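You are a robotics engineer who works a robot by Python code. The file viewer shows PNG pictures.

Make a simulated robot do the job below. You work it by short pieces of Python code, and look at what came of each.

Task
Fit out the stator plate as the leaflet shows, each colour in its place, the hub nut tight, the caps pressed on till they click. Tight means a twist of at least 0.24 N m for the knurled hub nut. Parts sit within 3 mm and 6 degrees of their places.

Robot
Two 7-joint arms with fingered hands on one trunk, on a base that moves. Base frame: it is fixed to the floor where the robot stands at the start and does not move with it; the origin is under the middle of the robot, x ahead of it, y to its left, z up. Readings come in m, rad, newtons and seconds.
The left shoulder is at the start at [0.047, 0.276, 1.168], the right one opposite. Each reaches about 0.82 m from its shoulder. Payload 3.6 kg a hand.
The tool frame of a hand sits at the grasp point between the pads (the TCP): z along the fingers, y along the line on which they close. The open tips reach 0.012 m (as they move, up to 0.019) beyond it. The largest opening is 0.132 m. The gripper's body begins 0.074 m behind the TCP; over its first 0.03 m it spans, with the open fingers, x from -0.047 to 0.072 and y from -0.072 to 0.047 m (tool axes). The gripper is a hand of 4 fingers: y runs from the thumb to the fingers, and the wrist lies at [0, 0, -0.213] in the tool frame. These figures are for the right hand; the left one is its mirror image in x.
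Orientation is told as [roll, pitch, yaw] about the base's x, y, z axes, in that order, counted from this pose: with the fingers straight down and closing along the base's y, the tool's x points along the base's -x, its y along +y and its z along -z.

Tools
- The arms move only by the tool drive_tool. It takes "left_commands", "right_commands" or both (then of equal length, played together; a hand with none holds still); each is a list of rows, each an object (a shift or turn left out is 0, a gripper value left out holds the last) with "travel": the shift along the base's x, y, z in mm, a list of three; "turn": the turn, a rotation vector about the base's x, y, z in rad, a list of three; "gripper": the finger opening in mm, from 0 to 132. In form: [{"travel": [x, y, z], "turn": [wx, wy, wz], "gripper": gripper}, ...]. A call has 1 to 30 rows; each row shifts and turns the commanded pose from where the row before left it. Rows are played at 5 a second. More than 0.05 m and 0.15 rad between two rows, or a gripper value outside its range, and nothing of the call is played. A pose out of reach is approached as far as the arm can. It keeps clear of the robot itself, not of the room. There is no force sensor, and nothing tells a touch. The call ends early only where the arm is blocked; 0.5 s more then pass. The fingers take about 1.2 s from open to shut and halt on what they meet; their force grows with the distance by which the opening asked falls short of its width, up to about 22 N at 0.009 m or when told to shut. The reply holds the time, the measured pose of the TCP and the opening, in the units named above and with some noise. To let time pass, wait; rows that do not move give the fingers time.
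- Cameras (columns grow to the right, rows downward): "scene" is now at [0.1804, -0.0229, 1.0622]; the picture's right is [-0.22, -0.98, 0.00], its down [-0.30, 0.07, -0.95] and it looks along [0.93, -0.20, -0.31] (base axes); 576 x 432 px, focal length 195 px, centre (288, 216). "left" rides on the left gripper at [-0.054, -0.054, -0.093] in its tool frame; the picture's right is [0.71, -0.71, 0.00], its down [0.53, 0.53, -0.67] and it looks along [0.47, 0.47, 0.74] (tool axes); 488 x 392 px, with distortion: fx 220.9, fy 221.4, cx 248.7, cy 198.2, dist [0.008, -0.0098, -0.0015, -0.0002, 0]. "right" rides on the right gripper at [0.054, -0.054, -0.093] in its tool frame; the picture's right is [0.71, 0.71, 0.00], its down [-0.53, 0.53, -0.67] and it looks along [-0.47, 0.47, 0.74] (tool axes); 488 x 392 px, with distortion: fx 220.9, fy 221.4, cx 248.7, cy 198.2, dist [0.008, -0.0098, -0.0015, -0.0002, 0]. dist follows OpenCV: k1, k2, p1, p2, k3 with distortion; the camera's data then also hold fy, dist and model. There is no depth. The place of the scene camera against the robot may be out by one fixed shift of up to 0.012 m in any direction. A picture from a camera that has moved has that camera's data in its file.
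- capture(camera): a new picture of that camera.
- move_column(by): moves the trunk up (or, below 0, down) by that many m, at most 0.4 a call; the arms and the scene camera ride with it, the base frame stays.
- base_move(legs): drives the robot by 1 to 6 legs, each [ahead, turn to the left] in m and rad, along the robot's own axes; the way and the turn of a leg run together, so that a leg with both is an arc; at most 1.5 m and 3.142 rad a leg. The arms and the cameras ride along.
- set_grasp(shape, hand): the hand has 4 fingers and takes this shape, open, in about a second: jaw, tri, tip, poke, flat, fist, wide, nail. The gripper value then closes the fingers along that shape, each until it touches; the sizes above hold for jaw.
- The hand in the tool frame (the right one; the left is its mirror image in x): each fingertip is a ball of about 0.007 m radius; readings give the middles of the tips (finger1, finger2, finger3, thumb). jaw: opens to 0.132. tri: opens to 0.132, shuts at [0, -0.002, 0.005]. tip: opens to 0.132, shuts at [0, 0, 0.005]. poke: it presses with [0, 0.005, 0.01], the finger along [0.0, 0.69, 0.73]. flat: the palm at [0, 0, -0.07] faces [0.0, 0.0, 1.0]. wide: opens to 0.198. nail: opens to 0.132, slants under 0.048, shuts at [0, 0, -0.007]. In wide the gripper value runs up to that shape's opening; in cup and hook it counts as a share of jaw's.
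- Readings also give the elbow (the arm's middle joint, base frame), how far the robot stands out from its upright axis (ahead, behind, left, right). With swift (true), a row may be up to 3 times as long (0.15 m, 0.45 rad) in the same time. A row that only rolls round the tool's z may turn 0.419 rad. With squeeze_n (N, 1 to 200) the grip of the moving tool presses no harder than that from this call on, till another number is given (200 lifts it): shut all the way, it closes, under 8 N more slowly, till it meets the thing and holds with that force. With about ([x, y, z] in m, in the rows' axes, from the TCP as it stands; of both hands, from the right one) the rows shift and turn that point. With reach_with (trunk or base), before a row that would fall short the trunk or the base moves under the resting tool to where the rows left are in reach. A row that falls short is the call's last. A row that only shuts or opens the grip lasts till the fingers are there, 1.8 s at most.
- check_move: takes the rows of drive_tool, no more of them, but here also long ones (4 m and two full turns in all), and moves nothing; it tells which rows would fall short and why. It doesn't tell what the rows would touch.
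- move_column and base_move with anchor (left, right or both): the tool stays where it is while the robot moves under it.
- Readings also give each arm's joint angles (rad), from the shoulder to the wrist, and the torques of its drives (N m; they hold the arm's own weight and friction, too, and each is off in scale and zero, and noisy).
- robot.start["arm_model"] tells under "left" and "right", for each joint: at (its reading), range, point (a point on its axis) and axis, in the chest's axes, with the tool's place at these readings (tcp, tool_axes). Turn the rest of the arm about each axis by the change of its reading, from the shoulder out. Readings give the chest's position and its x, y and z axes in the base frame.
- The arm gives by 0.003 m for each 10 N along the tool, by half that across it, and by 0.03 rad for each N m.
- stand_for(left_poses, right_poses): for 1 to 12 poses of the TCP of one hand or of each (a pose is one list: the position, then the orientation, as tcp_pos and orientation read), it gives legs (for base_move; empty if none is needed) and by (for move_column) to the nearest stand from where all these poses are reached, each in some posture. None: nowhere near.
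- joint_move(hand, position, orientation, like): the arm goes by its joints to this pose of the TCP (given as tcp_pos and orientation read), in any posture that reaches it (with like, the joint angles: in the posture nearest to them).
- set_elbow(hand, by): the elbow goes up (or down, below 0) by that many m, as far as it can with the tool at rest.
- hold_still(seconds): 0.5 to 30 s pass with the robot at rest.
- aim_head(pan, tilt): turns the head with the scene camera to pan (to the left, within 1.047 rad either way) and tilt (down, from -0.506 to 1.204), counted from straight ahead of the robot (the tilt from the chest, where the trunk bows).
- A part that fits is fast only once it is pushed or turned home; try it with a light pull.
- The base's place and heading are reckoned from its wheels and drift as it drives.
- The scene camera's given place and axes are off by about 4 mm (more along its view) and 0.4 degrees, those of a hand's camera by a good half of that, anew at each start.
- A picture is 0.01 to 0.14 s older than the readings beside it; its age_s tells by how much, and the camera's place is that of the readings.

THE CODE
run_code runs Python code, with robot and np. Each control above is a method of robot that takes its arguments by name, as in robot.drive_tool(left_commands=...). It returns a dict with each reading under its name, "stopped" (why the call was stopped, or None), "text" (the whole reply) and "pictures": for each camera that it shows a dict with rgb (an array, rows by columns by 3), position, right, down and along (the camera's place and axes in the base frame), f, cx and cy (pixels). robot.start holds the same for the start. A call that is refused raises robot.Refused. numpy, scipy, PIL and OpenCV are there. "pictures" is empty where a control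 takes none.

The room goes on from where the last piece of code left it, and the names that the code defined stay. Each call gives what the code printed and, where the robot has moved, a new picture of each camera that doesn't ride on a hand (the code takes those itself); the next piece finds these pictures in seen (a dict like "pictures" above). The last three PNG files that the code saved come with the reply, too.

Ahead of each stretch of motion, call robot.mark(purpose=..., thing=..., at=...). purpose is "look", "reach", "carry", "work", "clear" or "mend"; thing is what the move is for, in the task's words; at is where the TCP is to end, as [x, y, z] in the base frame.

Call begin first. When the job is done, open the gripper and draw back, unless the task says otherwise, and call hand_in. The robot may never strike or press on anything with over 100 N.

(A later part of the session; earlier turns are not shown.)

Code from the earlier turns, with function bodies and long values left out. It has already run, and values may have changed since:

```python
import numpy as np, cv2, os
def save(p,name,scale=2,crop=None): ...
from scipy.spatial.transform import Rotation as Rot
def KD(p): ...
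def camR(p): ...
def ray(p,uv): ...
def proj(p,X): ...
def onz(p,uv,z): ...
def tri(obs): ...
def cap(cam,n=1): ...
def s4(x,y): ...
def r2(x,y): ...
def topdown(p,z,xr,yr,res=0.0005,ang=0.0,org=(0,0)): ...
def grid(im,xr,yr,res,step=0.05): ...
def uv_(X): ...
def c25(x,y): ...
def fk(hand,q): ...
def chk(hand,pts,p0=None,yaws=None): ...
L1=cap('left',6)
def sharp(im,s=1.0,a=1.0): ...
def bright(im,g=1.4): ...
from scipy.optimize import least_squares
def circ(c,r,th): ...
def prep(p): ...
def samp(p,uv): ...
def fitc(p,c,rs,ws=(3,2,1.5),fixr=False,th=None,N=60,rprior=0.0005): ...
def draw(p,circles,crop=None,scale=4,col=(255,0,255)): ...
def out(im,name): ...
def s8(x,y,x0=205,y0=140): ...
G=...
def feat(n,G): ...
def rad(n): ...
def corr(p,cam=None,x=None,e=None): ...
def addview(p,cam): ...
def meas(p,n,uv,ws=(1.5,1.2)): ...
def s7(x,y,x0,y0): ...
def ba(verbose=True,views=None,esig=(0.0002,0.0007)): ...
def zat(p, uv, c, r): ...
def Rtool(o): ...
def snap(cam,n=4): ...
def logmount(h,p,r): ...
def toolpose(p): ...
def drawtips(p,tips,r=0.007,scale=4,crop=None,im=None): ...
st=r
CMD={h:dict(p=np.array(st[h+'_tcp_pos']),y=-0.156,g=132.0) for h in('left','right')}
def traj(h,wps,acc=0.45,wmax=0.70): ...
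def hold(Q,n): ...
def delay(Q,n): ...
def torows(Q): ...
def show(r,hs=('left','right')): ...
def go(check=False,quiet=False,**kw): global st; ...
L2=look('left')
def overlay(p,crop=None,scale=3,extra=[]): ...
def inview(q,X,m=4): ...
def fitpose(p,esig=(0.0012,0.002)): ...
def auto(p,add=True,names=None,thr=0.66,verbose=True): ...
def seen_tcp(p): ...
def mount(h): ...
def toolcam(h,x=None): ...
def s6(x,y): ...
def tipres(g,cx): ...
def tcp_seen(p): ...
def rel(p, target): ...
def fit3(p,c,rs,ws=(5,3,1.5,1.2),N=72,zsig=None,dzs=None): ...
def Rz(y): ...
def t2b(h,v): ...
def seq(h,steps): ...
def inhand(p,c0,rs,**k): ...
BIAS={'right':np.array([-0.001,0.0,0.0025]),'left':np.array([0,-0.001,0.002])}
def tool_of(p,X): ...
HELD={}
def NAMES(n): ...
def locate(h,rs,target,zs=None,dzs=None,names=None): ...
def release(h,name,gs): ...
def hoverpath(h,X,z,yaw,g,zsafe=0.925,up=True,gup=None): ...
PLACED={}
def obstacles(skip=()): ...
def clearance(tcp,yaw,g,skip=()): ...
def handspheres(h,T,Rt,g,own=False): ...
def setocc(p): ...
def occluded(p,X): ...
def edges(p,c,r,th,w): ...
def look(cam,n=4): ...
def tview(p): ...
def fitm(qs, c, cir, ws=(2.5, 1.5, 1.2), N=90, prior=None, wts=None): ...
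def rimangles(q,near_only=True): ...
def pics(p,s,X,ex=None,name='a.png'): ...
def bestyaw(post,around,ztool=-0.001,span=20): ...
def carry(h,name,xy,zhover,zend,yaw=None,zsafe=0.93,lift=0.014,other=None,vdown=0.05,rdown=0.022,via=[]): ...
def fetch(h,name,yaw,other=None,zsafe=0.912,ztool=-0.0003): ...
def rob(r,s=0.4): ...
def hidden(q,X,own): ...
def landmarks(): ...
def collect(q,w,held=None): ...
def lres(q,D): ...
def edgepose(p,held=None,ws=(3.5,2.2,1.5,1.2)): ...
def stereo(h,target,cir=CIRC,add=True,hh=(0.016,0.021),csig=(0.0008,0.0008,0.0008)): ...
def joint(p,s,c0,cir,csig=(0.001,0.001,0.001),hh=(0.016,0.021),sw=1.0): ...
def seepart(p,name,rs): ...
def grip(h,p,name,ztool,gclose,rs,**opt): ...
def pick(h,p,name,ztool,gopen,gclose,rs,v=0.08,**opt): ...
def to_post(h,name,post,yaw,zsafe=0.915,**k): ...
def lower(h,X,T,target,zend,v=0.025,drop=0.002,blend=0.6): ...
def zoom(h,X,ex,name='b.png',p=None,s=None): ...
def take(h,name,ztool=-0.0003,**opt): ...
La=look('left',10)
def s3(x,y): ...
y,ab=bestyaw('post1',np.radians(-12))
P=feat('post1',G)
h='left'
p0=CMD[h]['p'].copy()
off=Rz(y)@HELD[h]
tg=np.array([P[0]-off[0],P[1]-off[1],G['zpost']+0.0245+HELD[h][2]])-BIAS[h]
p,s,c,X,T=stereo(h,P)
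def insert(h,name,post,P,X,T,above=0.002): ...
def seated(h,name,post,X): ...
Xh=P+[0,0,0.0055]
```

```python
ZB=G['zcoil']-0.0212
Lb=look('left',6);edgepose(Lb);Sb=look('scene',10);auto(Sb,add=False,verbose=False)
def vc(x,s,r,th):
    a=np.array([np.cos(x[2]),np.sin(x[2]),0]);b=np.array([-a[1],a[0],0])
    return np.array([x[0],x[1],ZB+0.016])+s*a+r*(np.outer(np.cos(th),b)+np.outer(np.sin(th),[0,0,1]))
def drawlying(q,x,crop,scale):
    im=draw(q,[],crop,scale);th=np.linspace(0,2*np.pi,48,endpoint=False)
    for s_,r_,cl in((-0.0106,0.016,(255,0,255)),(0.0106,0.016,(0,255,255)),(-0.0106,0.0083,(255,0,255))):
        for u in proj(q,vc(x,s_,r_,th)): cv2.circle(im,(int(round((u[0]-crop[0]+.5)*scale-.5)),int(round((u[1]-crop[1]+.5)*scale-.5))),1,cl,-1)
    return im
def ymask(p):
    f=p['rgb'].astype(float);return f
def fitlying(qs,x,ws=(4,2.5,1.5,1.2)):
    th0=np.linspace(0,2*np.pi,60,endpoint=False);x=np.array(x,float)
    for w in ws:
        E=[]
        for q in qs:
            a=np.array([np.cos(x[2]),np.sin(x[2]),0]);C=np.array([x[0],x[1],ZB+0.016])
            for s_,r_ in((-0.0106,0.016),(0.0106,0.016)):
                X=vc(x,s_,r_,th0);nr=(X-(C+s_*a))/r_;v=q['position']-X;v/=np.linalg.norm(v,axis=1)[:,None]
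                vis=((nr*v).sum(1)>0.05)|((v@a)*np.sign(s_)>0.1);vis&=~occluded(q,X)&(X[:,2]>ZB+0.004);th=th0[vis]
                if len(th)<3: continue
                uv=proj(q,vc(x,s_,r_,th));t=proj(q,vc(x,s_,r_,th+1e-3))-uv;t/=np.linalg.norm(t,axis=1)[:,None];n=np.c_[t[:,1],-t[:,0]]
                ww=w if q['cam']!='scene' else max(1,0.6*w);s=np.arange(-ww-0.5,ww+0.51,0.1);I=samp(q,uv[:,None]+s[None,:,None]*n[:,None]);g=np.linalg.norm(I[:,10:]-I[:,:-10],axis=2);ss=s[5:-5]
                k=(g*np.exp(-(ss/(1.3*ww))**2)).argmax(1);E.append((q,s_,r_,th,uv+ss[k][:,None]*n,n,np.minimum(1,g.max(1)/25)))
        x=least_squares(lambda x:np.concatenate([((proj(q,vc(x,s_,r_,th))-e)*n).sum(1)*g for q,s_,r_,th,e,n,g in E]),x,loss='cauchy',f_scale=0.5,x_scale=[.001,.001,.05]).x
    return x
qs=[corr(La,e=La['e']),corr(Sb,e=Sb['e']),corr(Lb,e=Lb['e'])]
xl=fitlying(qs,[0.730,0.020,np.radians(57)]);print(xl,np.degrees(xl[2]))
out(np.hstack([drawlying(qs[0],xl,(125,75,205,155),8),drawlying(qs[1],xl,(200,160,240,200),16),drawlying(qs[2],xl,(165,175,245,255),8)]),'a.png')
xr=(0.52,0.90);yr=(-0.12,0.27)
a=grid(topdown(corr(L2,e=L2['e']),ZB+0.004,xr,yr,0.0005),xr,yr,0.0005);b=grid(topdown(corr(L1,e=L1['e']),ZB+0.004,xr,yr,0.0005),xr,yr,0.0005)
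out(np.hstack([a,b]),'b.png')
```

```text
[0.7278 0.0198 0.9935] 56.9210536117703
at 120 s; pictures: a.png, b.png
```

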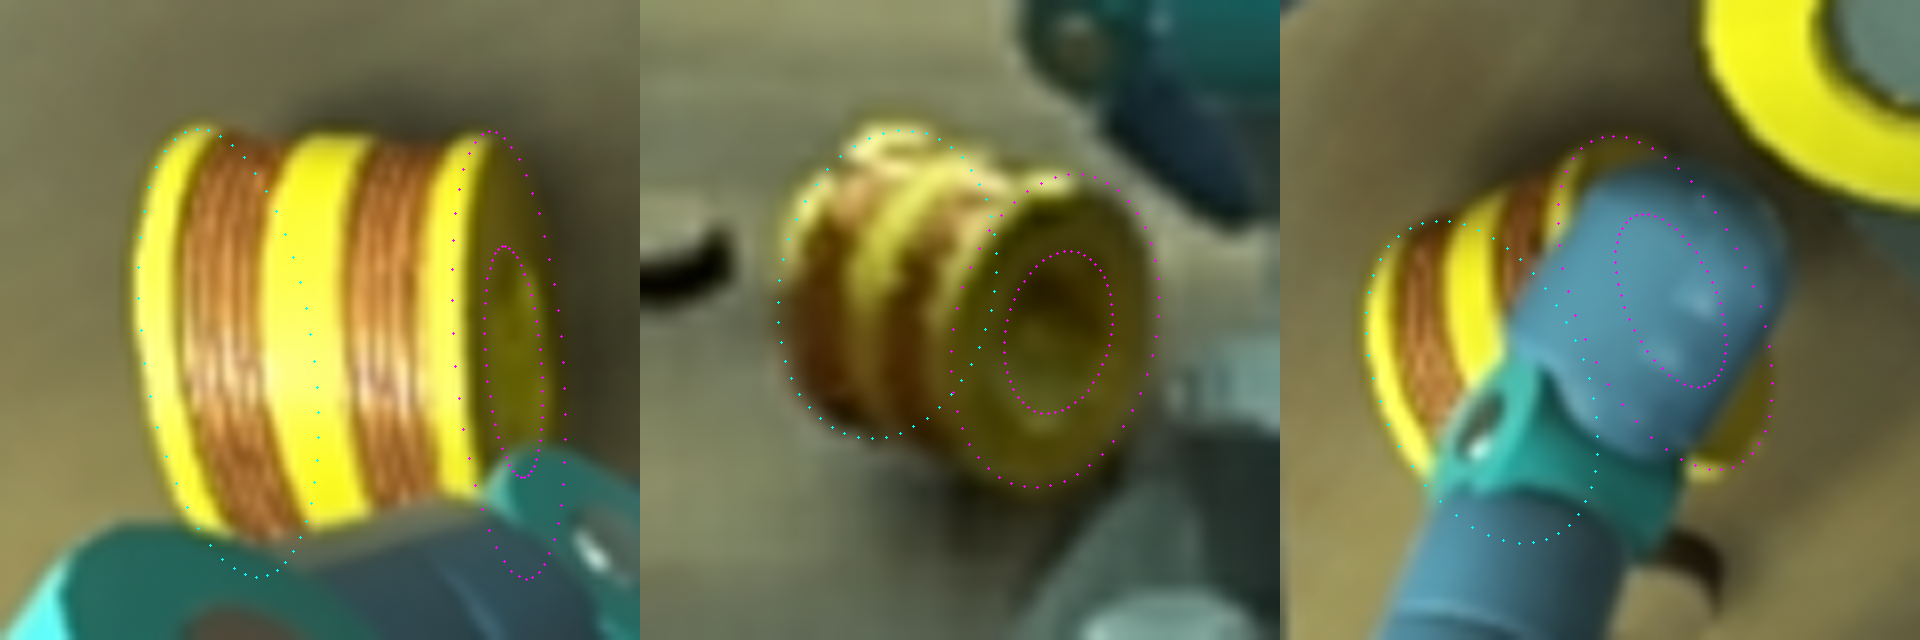

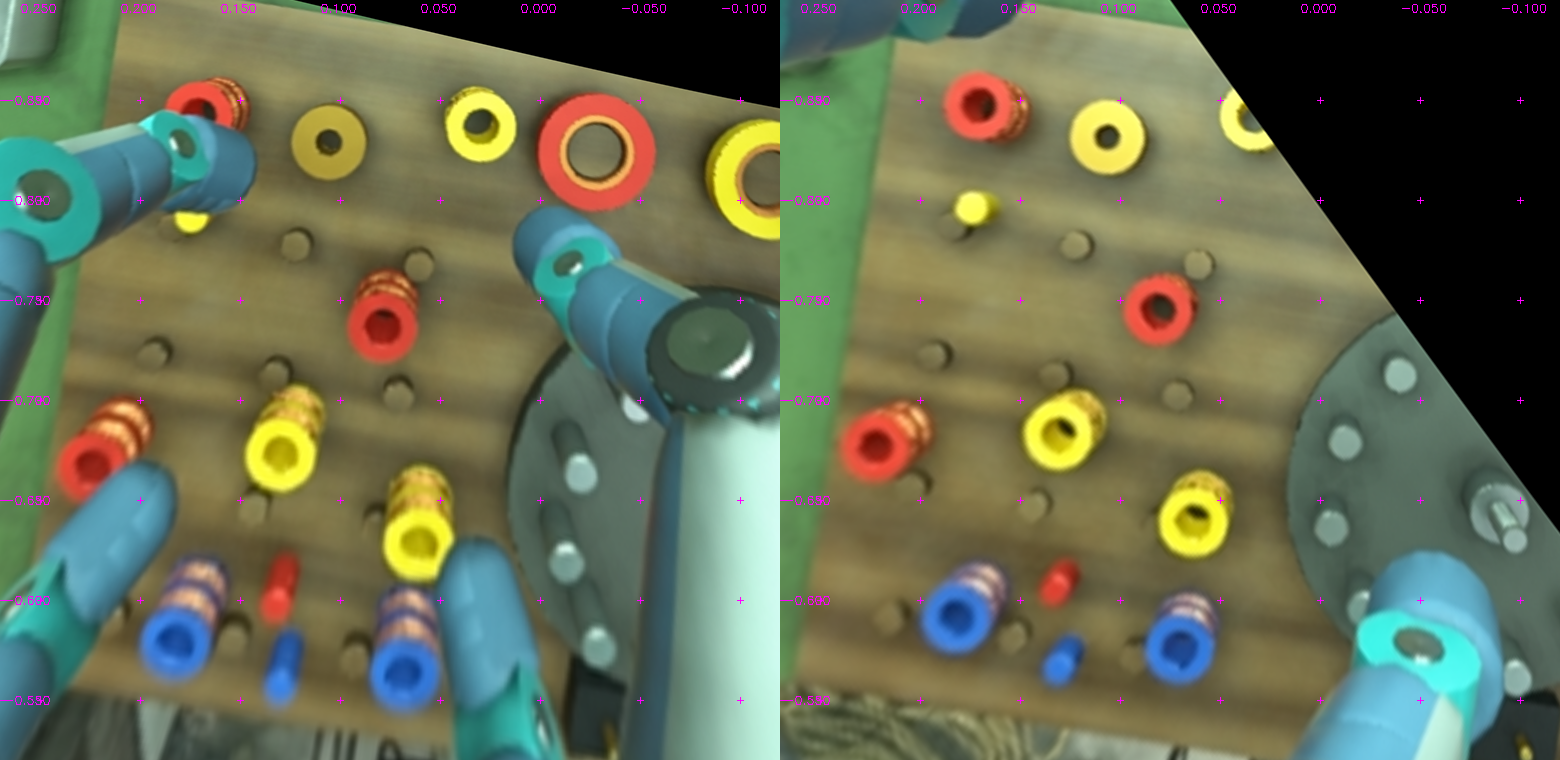

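```python
h='left';yl=xl[2]-np.pi/2;zg=ZB+0.016+0.003+0.004
print([ (g,round(float(clearance([xl[0],xl[1],zg],yl,g)[0])*1000,1),clearance([xl[0],xl[1],zg],yl,g)[1]) for g in (44,41,32)])
robot.mark(purpose='mend',thing='fallen yellow coil',at=[xl[0],xl[1],zg])
go(left=hold(traj(h,hoverpath(h,xl,0.893,yl,44,zsafe=0.903)),1))
Lc=look('left');edgepose(Lc);Sc=look('scene',6);auto(Sc,add=False,verbose=False)
qs=[corr(Lc,e=Lc['e']),corr(Sc,e=Sc['e'])];xl2=fitlying(qs,xl);print(xl2,np.degrees(xl2[2]),'bias',(tcp_seen(Lc)[0]-CMD[h]['p'])*1000)
out(np.hstack([drawlying(qs[0],xl2,(170,70,330,230),5),drawlying(qs[1],xl2,(190,130,270,210),10)]),'a.png')
```

```text
[(44, 0.6, 'post1'), (41, 1.0, 'post1'), (32, 2.0, 'post1')]
left t 121.6 tcp [0.7284, 0.0205, 0.8924] d [-0.3  0.4  1.9] ori [-0.005, 0.0, -0.582] cmdyaw -0.577 open 0.0447 q [1.417, 0.686, -1.353, 1.71, -1.635, 1.449, -0.691]
[0.7275 0.0199 0.963 ] 55.17482119447283 bias [-0.2381 -0.6475  2.9344]
at 122 s; pictures: scene, a.png
```

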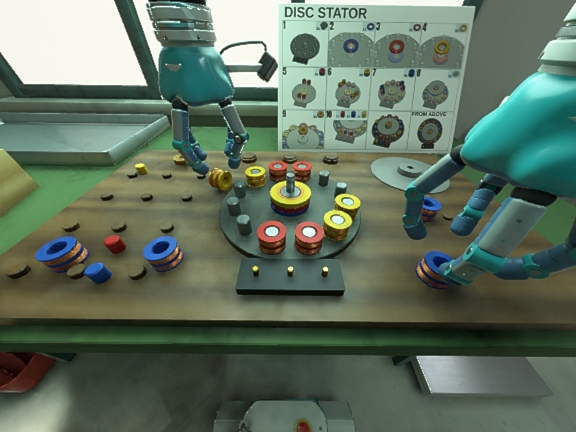

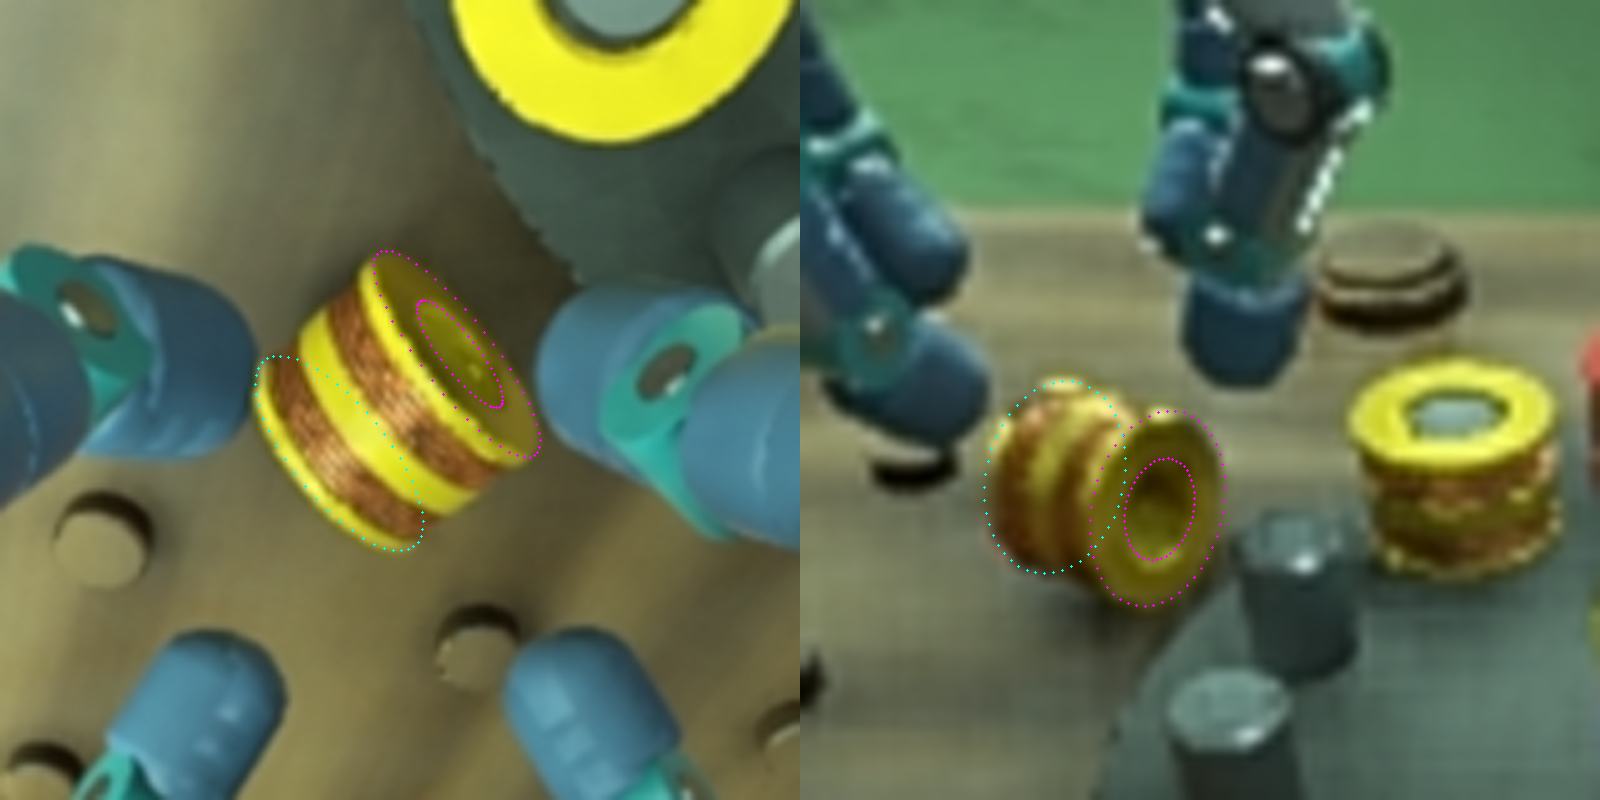

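```python
xl=(xl+xl2)/2;ax=np.array([np.cos(xl[2]),np.sin(xl[2]),0]);tg=np.array([xl[0],xl[1],zg+0.0005])+0.001*ax
for dy in (-6,-4,-2,0,2): print(dy,clearance(tg,xl[2]-np.pi/2+np.radians(dy),40))
yl=xl[2]-np.pi/2-np.radians(2)
robot.mark(purpose='mend',thing='fallen yellow coil',at=[float(x) for x in tg])
go(left=hold(traj(h,[dict(p=tg-BIAS[h],y=yl,g=40.5,v=0.05)]),1))
Ld=look('left');edgepose(Ld);q=corr(Ld,e=Ld['e']);x3=fitlying([q],xl);T=tcp_seen(Ld)[0];print(x3,T,T-tg)
out(drawlying(q,x3,(170,100,330,260),5),'a.png')
assert np.linalg.norm(x3[:2]-xl[:2])<0.002 and np.linalg.norm(T-tg)<0.0025
go(left=seq(h,[dict(g=34),dict(g=27)]))
Le=look('left');edgepose(Le);q=corr(Le,e=Le['e']);x3=fitlying([q],xl);print(x3,st['left_fingertips'])
out(drawlying(q,x3,(170,100,330,260),5),'b.png')
```

```text
-6 (np.float64(-0.001194501019252254), 'post2')
-4 (np.float64(-0.00019200706390897805), 'post2')
-2 (np.float64(0.0009068180155910044), 'post2')
0 (np.float64(0.002082789706254324), 'post2')
2 (np.float64(0.0011037154905543679), 'post1')
left t 122.6 tcp [0.7278, 0.0192, 0.8658] d [-1.3 -1.8  4. ] ori [0.0, -0.005, -0.627] cmdyaw -0.627 open 0.0415 q [1.377, 0.667, -1.386, 1.696, -1.688, 1.407, -0.735]
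[0.7277 0.0198 0.9624] [0.728  0.0205 0.8651] [-0.0002 -0.0002  0.0008]
left t 123.9 tcp [0.7281, 0.0196, 0.8659] d [-1.  -1.4  4.1] ori [0.0, -0.005, -0.627] cmdyaw -0.627 open 0.0334 q [1.377, 0.668, -1.386, 1.698, -1.688, 1.407, -0.735]
[0.7279 0.0195 0.9218] [[-0.017, 0.0001, 0.0018], [-0.0001, 0.0135, 0.0003], [0.0181, 0.0001, 0.0032], [-0.0002, -0.0163, 0.0005]]
at 124 s; pictures: scene, a.png, b.png
```

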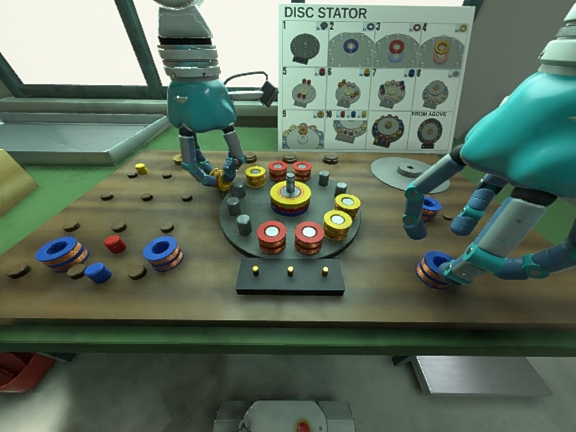

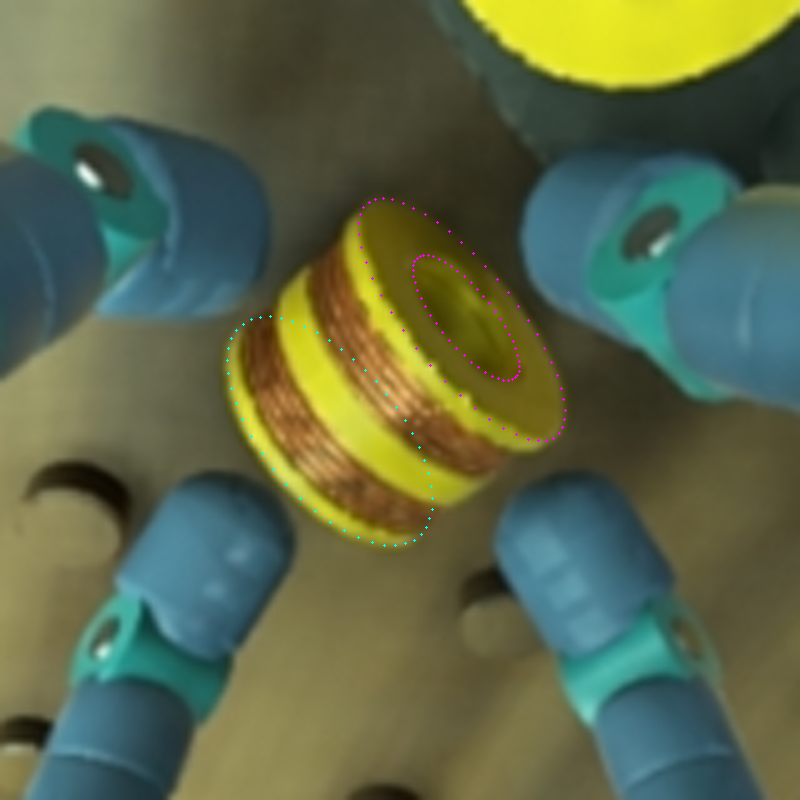

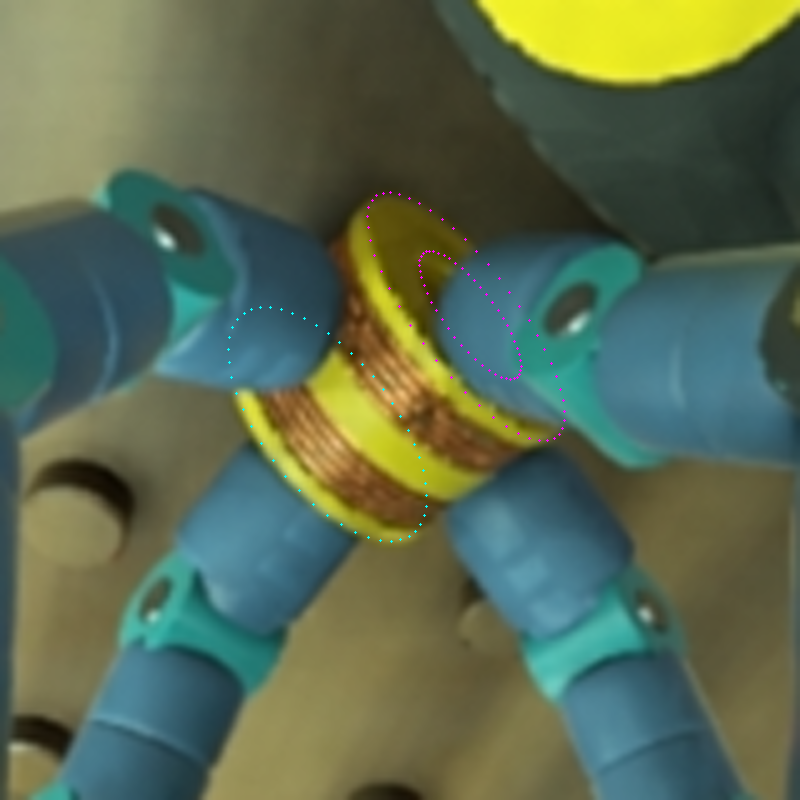

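```python
p0=CMD[h]['p'].copy();dy=np.radians(81)-x3[2];T0=tcp_seen(Le)[0];offl=Rot.from_euler('z',dy).apply(np.r_[x3[:2]-T0[:2],0])
dest=np.array([0.7415,0.100,0]);p1=np.array([dest[0],dest[1],T0[2]+0.0005])-offl-BIAS[h]
robot.mark(purpose='mend',thing='fallen yellow coil',at=[0.7415,0.100,float(T0[2])])
go(left=hold(traj(h,[dict(p=p0+[0.003,0.005,0.016],v=0.06,r=0.008),dict(p=p1+[0,0,0.016],y=CMD[h]['y']+dy,v=0.1,r=0.008),dict(p=p1,v=0.03)]),1))
Lf=look('left');edgepose(Lf);q=corr(Lf,e=Lf['e']);Sf=look('scene',6);auto(Sf,add=False,verbose=False);qs=[q,corr(Sf,e=Sf['e'])]
x4=fitlying(qs,[0.7415,0.1,np.radians(81)]);print(x4,np.degrees(x4[2]),tcp_seen(Lf)[0],T0,st['left_fingertips'])
out(np.hstack([drawlying(qs[0],x4,(170,100,330,260),5),drawlying(qs[1],x4,(130,130,210,210),10)]),'a.png')
```

```text
left t 126.2 tcp [0.7414, 0.1003, 0.8649] d [-0.6 -1.4  1.8] ori [-0.003, -0.001, -0.135] cmdyaw -0.136 open 0.0317 q [1.314, 0.894, -1.375, 1.806, -1.679, 1.375, -0.367]
[0.7416 0.0997 1.3742] 78.73446495745145 [0.7411 0.1008 0.8658] [0.7282 0.0209 0.8651] [[-0.0178, -0.0004, 0.0037], [0.0004, 0.0148, 0.0012], [0.0181, 0.0001, 0.0032], [0.0005, -0.0157, 0.0018]]
at 126 s; pictures: scene, a.png
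```

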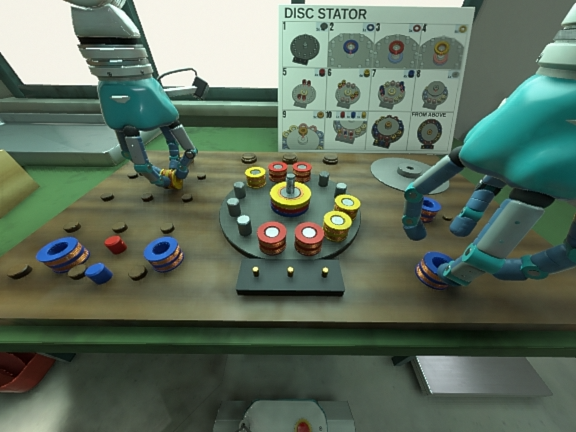

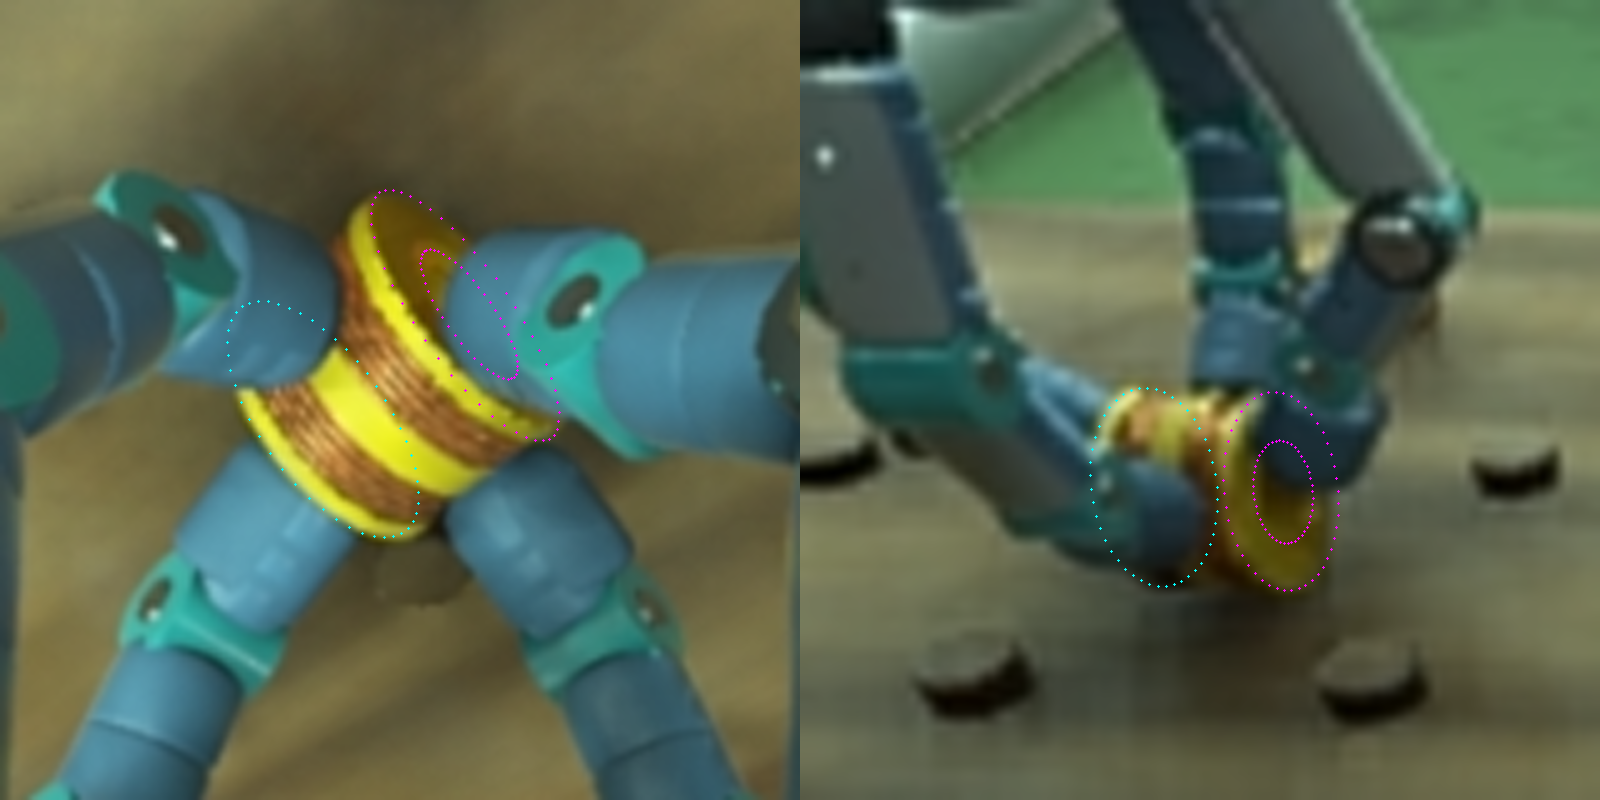

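```python
ax=np.array([np.cos(CMD[h]['y']+np.pi/2),np.sin(CMD[h]['y']+np.pi/2),0]);print(np.degrees(CMD[h]['y']+np.pi/2))
robot.mark(purpose='mend',thing='fallen yellow coil',at=[float(x) for x in np.r_[x4[:2],0.8655]-0.019*ax])
go(left=seq(h,[dict(d=[0,0,-0.0004],g=32),dict(g=38),dict(g=45),dict(g=52,d=-0.002*ax),dict(g=60,d=-0.006*ax),dict(g=66,d=-0.006*ax),dict(g=70,d=-0.004*ax),dict()]))
Lg=look('left');edgepose(Lg);q=corr(Lg,e=Lg['e']);Sg=look('scene',6);auto(Sg,add=False,verbose=False);qs=[q,corr(Sg,e=Sg['e'])]
x5=fitlying(qs,x4);T,Rt=tcp_seen(Lg);tip=T+Rt@np.array(st['left_fingertips'][1]);a5=np.array([np.cos(x5[2]),np.sin(x5[2]),0]);b5=np.array([-a5[1],a5[0],0]);C5=np.r_[x5[:2],ZB]
print(x5,np.degrees(x5[2]),st['left_fingertips'],'tip: along %.1f side %.1f height %.1f'%((tip-C5)@a5*1000,(tip-C5)@b5*1000,(tip-C5)[2]*1000))
out(np.hstack([drawlying(qs[0],x5,(140,100,340,300),4),drawlying(qs[1],x5,(135,130,235,230),8)]),'a.png')
```

```text
82.23236998959688
left t 128.5 tcp [0.7397, 0.0821, 0.8651] d [ 0.1 -1.7  2.4] ori [-0.005, -0.001, -0.138] cmdyaw -0.136 open 0.0699 q [1.326, 0.841, -1.375, 1.782, -1.682, 1.384, -0.34]
[0.7414 0.0993 1.4234] 81.55237775447296 [[-0.0412, -0.0003, 0.0052], [-0.001, 0.041, 0.0055], [0.0407, 0.0002, 0.0051], [-0.0003, -0.0426, 0.0055]] tip: along 24.2 side -1.4 height 18.9
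at 129 s; pictures: scene, a.png
```

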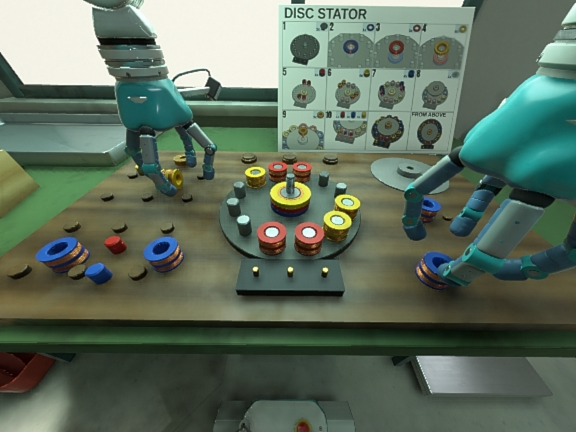

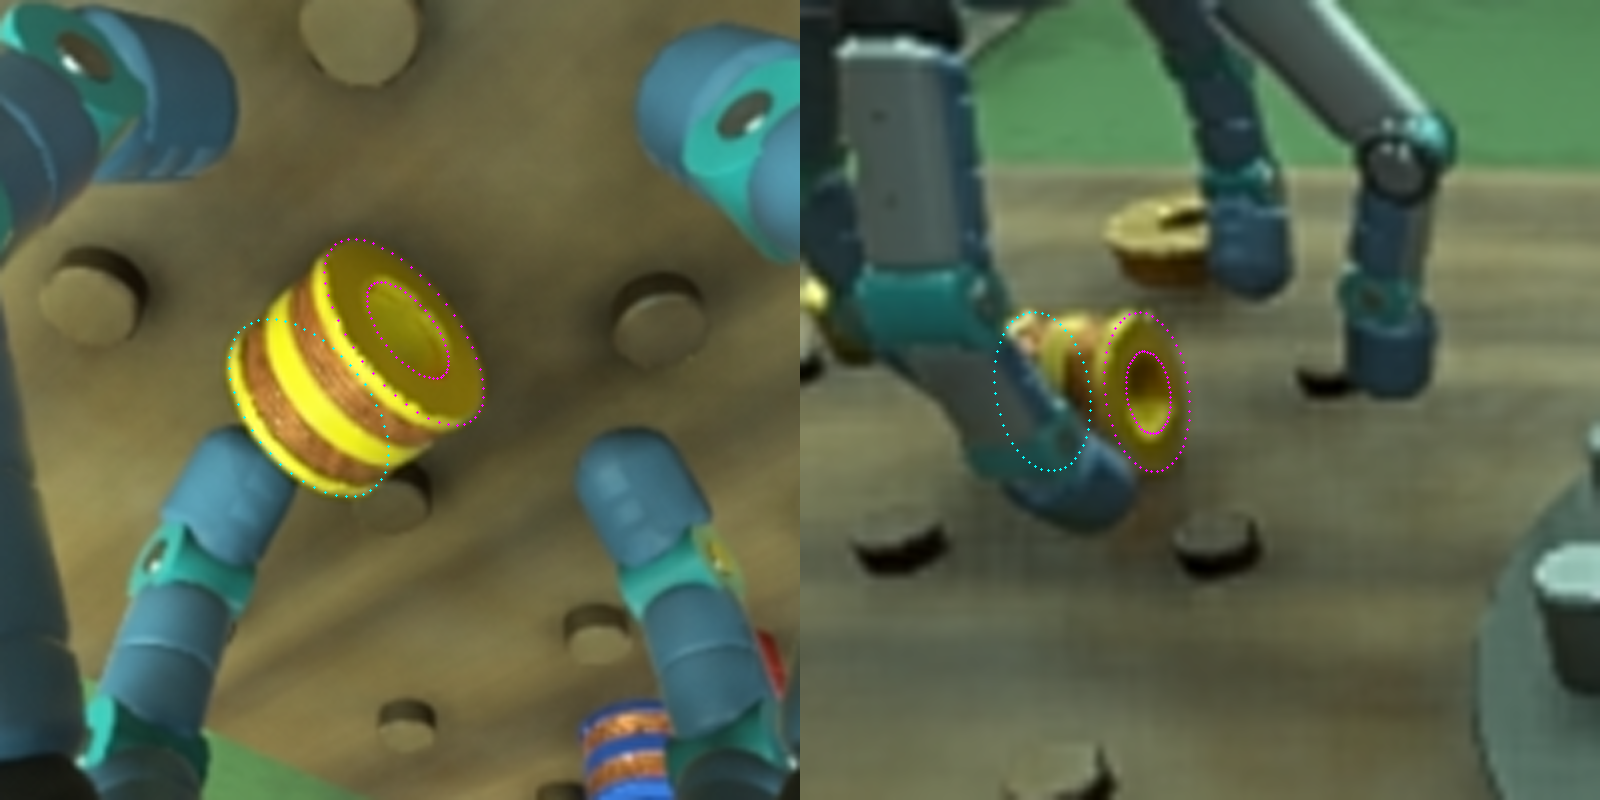

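```python
path=np.array([(34.8,18.9),(31,18.7),(27.5,19.0),(24.8,21),(22,23.4),(19,25.6),(15.5,27.4),(12,28.7),(8.5,29.8),(5.5,31),(2.5,33),(0.3,36.5),(-1,41),(-2,47)])/1000
p0=CMD[h]['p'].copy();robot.mark(purpose='mend',thing='fallen yellow coil',at=[float(x) for x in T+(path[-1,0]-path[0,0])*a5+[0,0,path[-1,1]-path[0,1]]])
go(left=seq(h,[dict(p=p0+(s_-path[0,0])*a5+0.0008*b5+[0,0,z_-path[0,1]]) for s_,z_ in path[1:]]))
Lh=look('left');edgepose(Lh);Sh=look('scene',6);auto(Sh,add=False,verbose=False)
Xe=np.r_[x5[:2]-0.0266*a5[:2],G['zcoil']];ex=[(Xe,0.016,(255,0,255)),(Xe,0.0083,(255,0,255))]
out(np.hstack([draw(corr(Lh,e=Lh['e']),ex,(140,60,340,260),4),draw(corr(Sh,e=Sh['e']),ex,(135,130,235,230),8)]),'a.png')
```

```text
left t 131.5 tcp [0.7349, 0.0455, 0.8944] d [ 1.5 -2.   3.6] ori [-0.006, 0.0, -0.136] cmdyaw -0.136 open 0.0702 q [1.393, 0.763, -1.347, 1.756, -1.641, 1.44, -0.281]
at 132 s; pictures: scene, a.png
```

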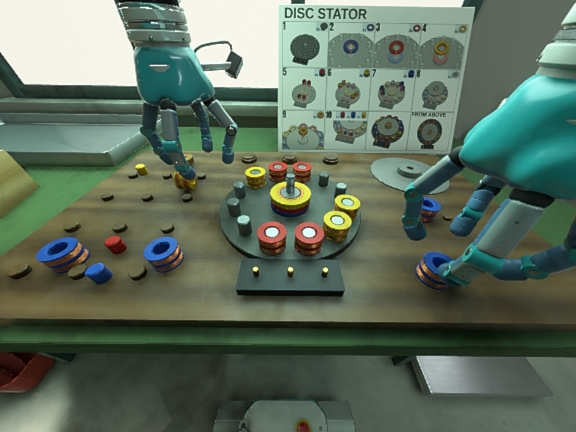

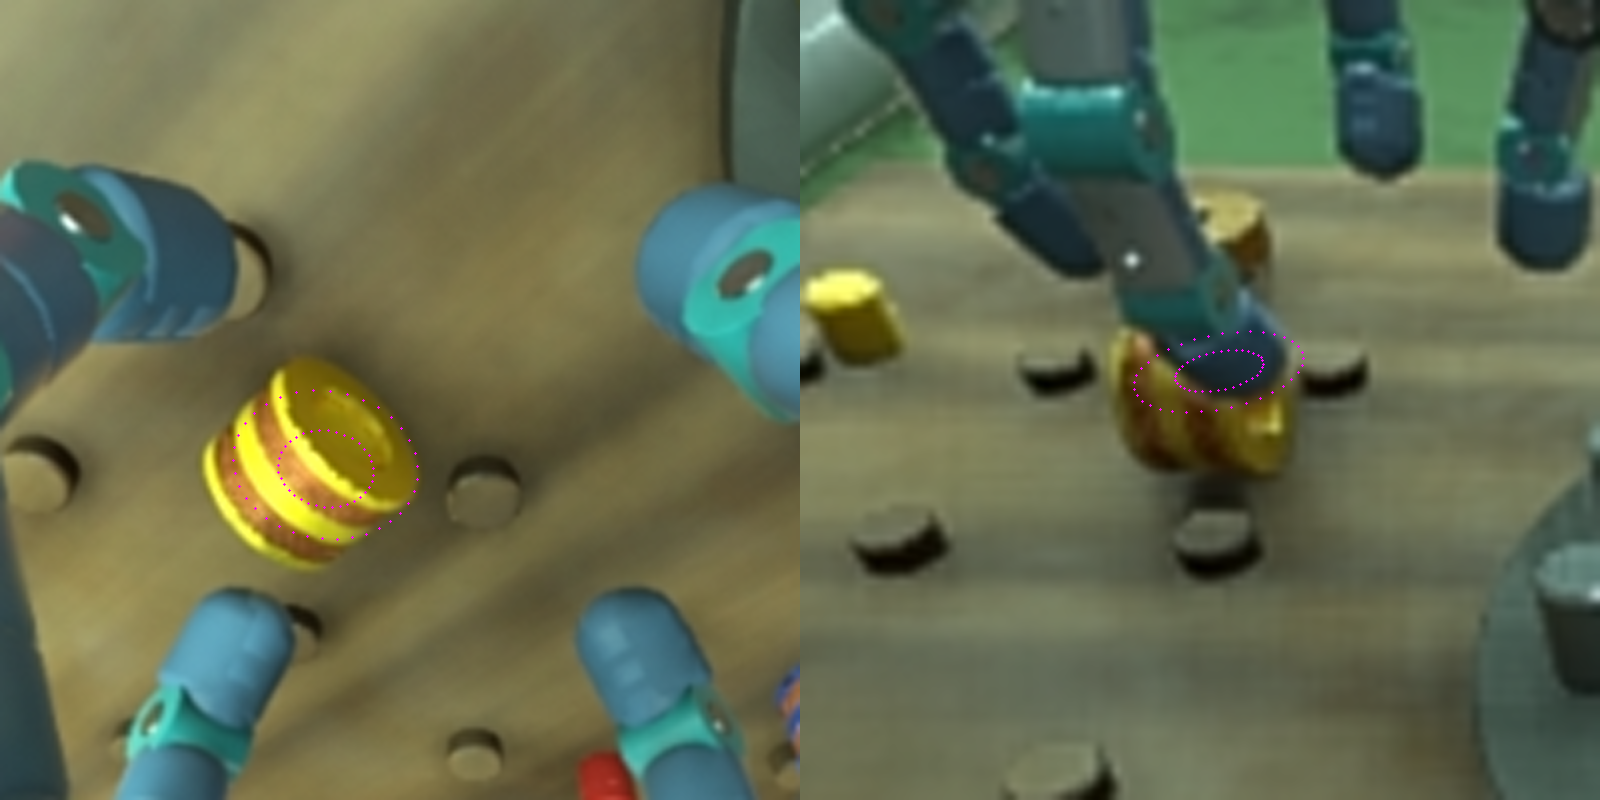

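```python
qs=[corr(Lh,e=Lh['e']),corr(Sh,e=Sh['e'])]
x6=fitlying(qs[:1],[0.738,0.074,x5[2]],ws=(8,5,3,1.5,1.2));print(x6,np.degrees(x6[2]))
out(np.hstack([drawlying(qs[0],x6,(140,60,340,260),4),drawlying(qs[1],x6,(135,130,235,230),8)]),'a.png')
a6=np.array([np.cos(x6[2]),np.sin(x6[2]),0]);piv=np.r_[x6[:2],ZB]-0.0106*a6
assert abs(x6[2]-x5[2])<0.25 and abs(x6[0]-0.738)<0.006
y6=x6[2]-np.pi/2;tg=piv+0.0005*a6+[0,0,0.0425]-Rz(y6)@np.array([0,-0.0420,0.0055])
robot.mark(purpose='mend',thing='fallen yellow coil',at=[float(x) for x in tg])
go(left=hold(traj(h,[dict(p=tg-BIAS[h]+[0,0,0.006]-0.004*a6,y=y6,v=0.1,r=0.008),dict(p=tg-BIAS[h],v=0.04)]),1))
Li=look('left');edgepose(Li);Si=look('scene',6);auto(Si,add=False,verbose=False);qs=[corr(Li,e=Li['e']),corr(Si,e=Si['e'])]
x7=fitlying(qs,x6);T,Rt=tcp_seen(Li);a7=np.array([np.cos(x7[2]),np.sin(x7[2]),0]);b7=np.array([-a7[1],a7[0],0]);piv=np.r_[x7[:2],ZB]-0.0106*a7
tip=T+Rt@np.array([0,-0.0420,0.0055]);print(x7,np.degrees(x7[2]),st['left_fingertips'],'tip: s %.1f side %.1f height %.1f'%((tip-piv)@a7*1000,(tip-piv)@b7*1000,(tip-piv)[2]*1000))
out(np.hstack([drawlying(qs[0],x7,(200,20,400,220),4),drawlying(qs[1],x7,(135,130,235,230),8)]),'b.png')
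```

```text
[0.7382 0.0766 1.4137] 81.0018368250608
left t 132.9 tcp [0.7438, 0.1071, 0.888] d [-0.3 -1.3  1.7] ori [-0.004, 0.0, -0.158] cmdyaw -0.157 open 0.0702 q [1.335, 0.929, -1.34, 1.826, -1.639, 1.414, -0.408]
[0.7385 0.0775 1.4265] 81.73267811429663 [[-0.0412, -0.0003, 0.0052], [0.0006, 0.0426, 0.0055], [0.0407, 0.0002, 0.0051], [-0.0003, -0.0426, 0.0055]] tip: s -0.7 side -0.0 height 42.8
at 133 s; pictures: scene, a.png, b.png
```

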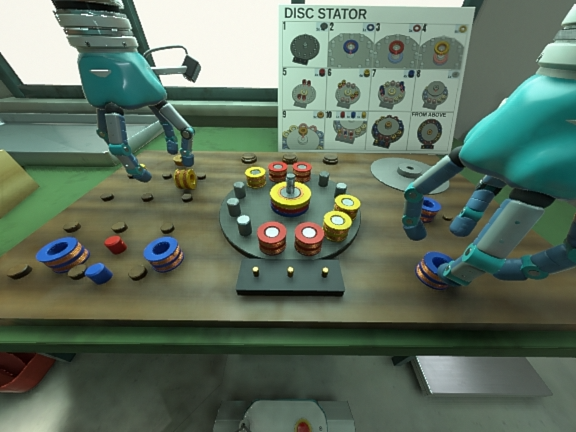

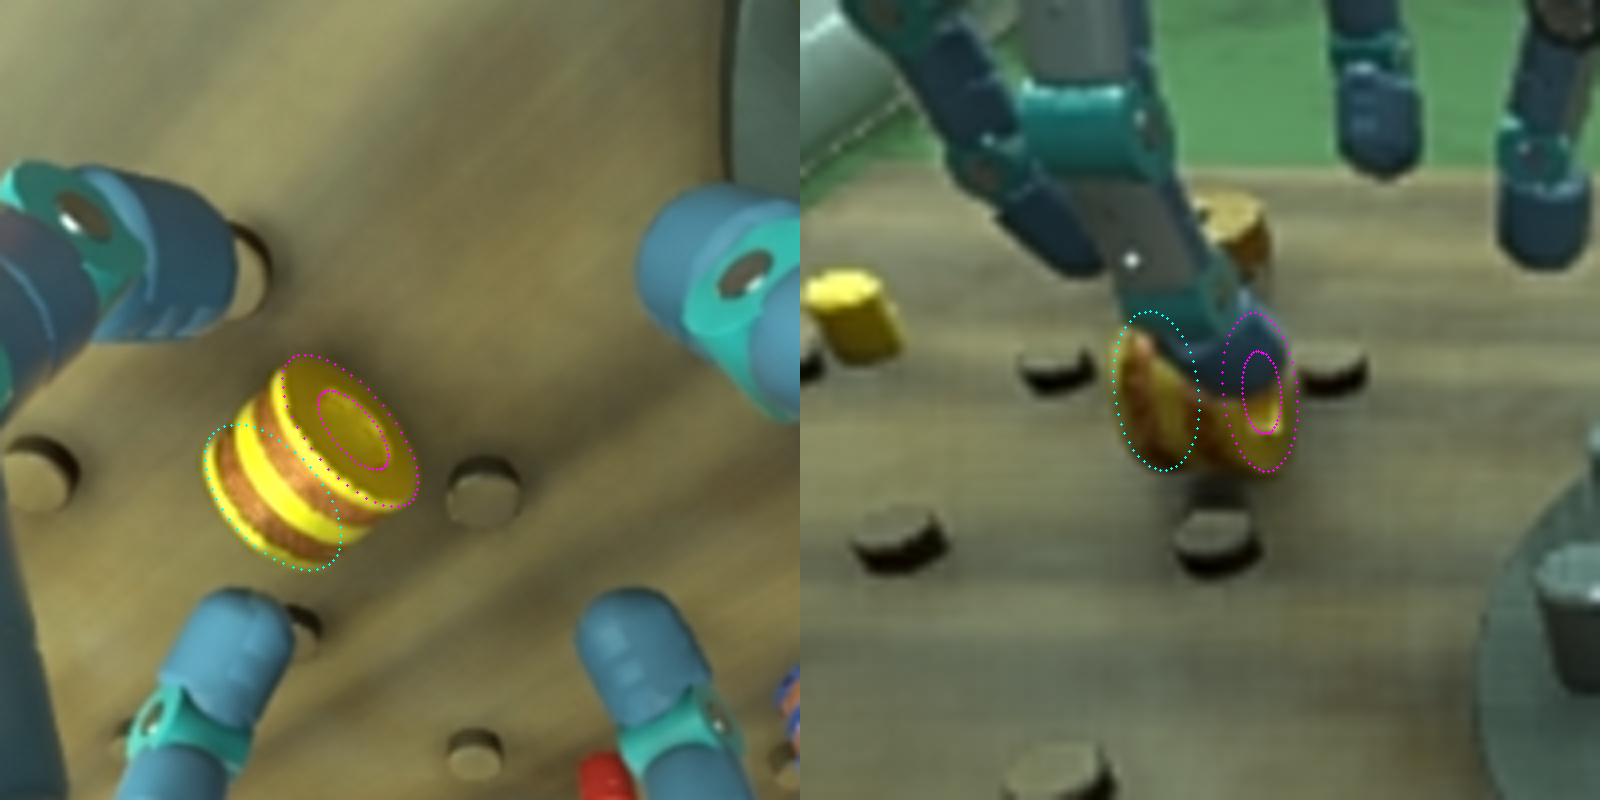

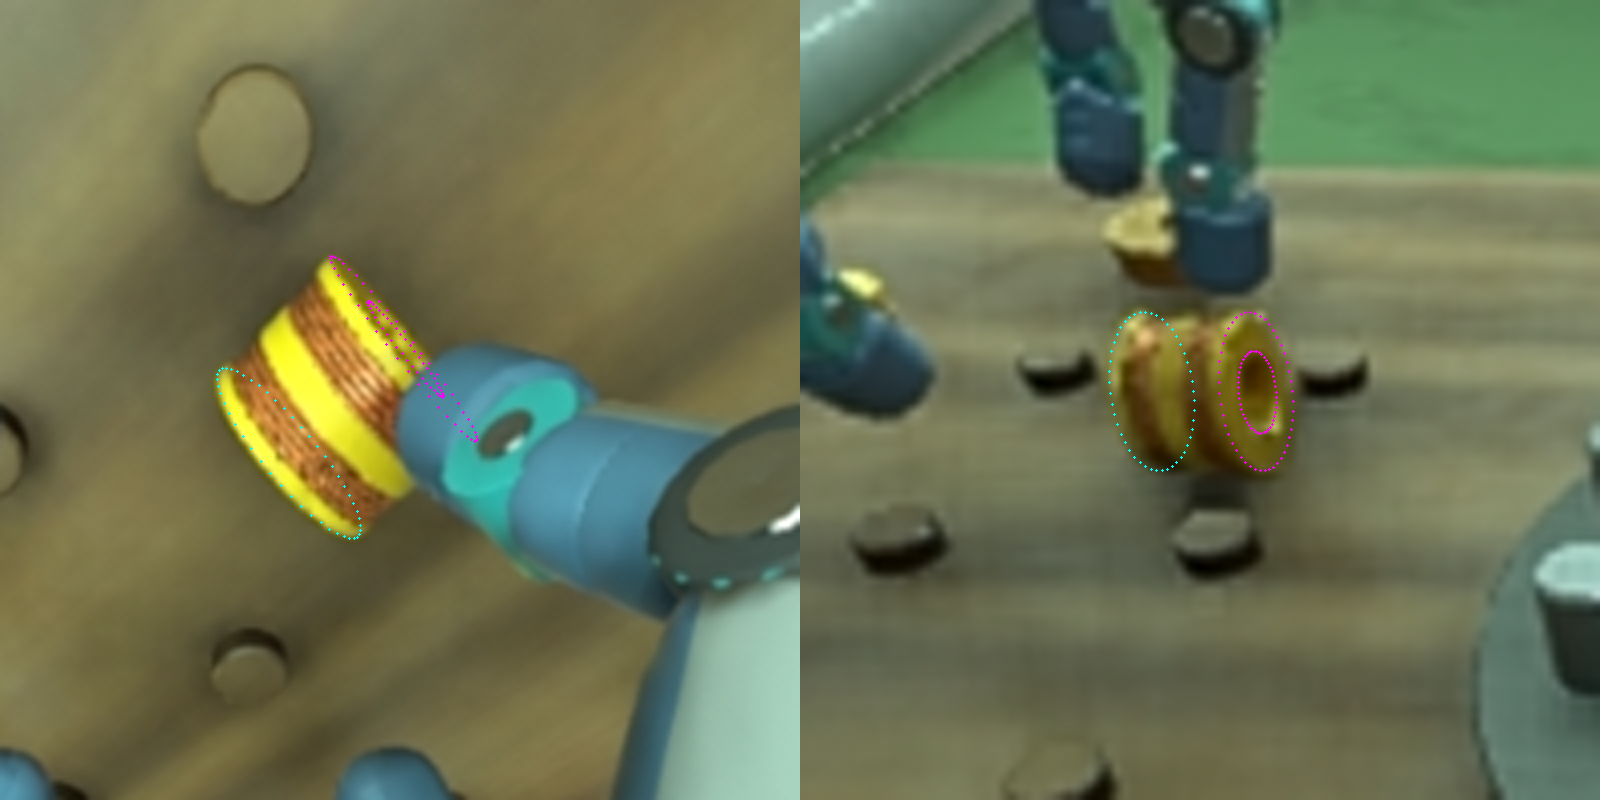

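```python
s0,z0=(tip-piv)@a7,(tip-piv)[2];pc0=CMD[h]['p'].copy()
def tippath(pts): return seq(h,[dict(p=pc0+(s_/1000-s0)*a7+[0,0,z_/1000-z0]) for s_,z_ in pts])
robot.mark(purpose='mend',thing='fallen yellow coil',at=[float(x) for x in T-0.018*a7-[0,0,0.01]])
go(left=tippath([(0,40),(0.3,38),(0.3,36.8),(-2,36.7),(-5,36.5),(-8.5,36),(-12,35),(-15,33.9),(-17.5,32.8)]))
Lj=look('left');edgepose(Lj);Sj=look('scene',6);auto(Sj,add=False,verbose=False);qs=[corr(Lj,e=Lj['e']),corr(Sj,e=Sj['e'])]
T,Rt=tcp_seen(Lj);tip=T+Rt@np.array([0,-0.0420,0.0055]);print(st['left_fingertips'],'tip: s %.1f side %.1f height %.1f'%((tip-piv)@a7*1000,(tip-piv)@b7*1000,(tip-piv)[2]*1000))
out(np.hstack([drawlying(qs[0],x7,(200,20,400,220),4),drawlying(qs[1],x7,(155,140,225,210),800/70)]),'b.png')
```

```text
left t 134.9 tcp [0.7408, 0.0916, 0.8796] d [-0.9 -0.1  3.3] ori [-0.003, 0.0, -0.158] cmdyaw -0.157 open 0.0702 q [1.333, 0.871, -1.351, 1.796, -1.662, 1.408, -0.379]
[[-0.0412, -0.0003, 0.0052], [0.0006, 0.0426, 0.0055], [0.0407, 0.0002, 0.0051], [-0.0003, -0.0426, 0.0055]] tip: s -18.2 side -0.6 height 32.2
at 135 s; pictures: scene, b.png
```

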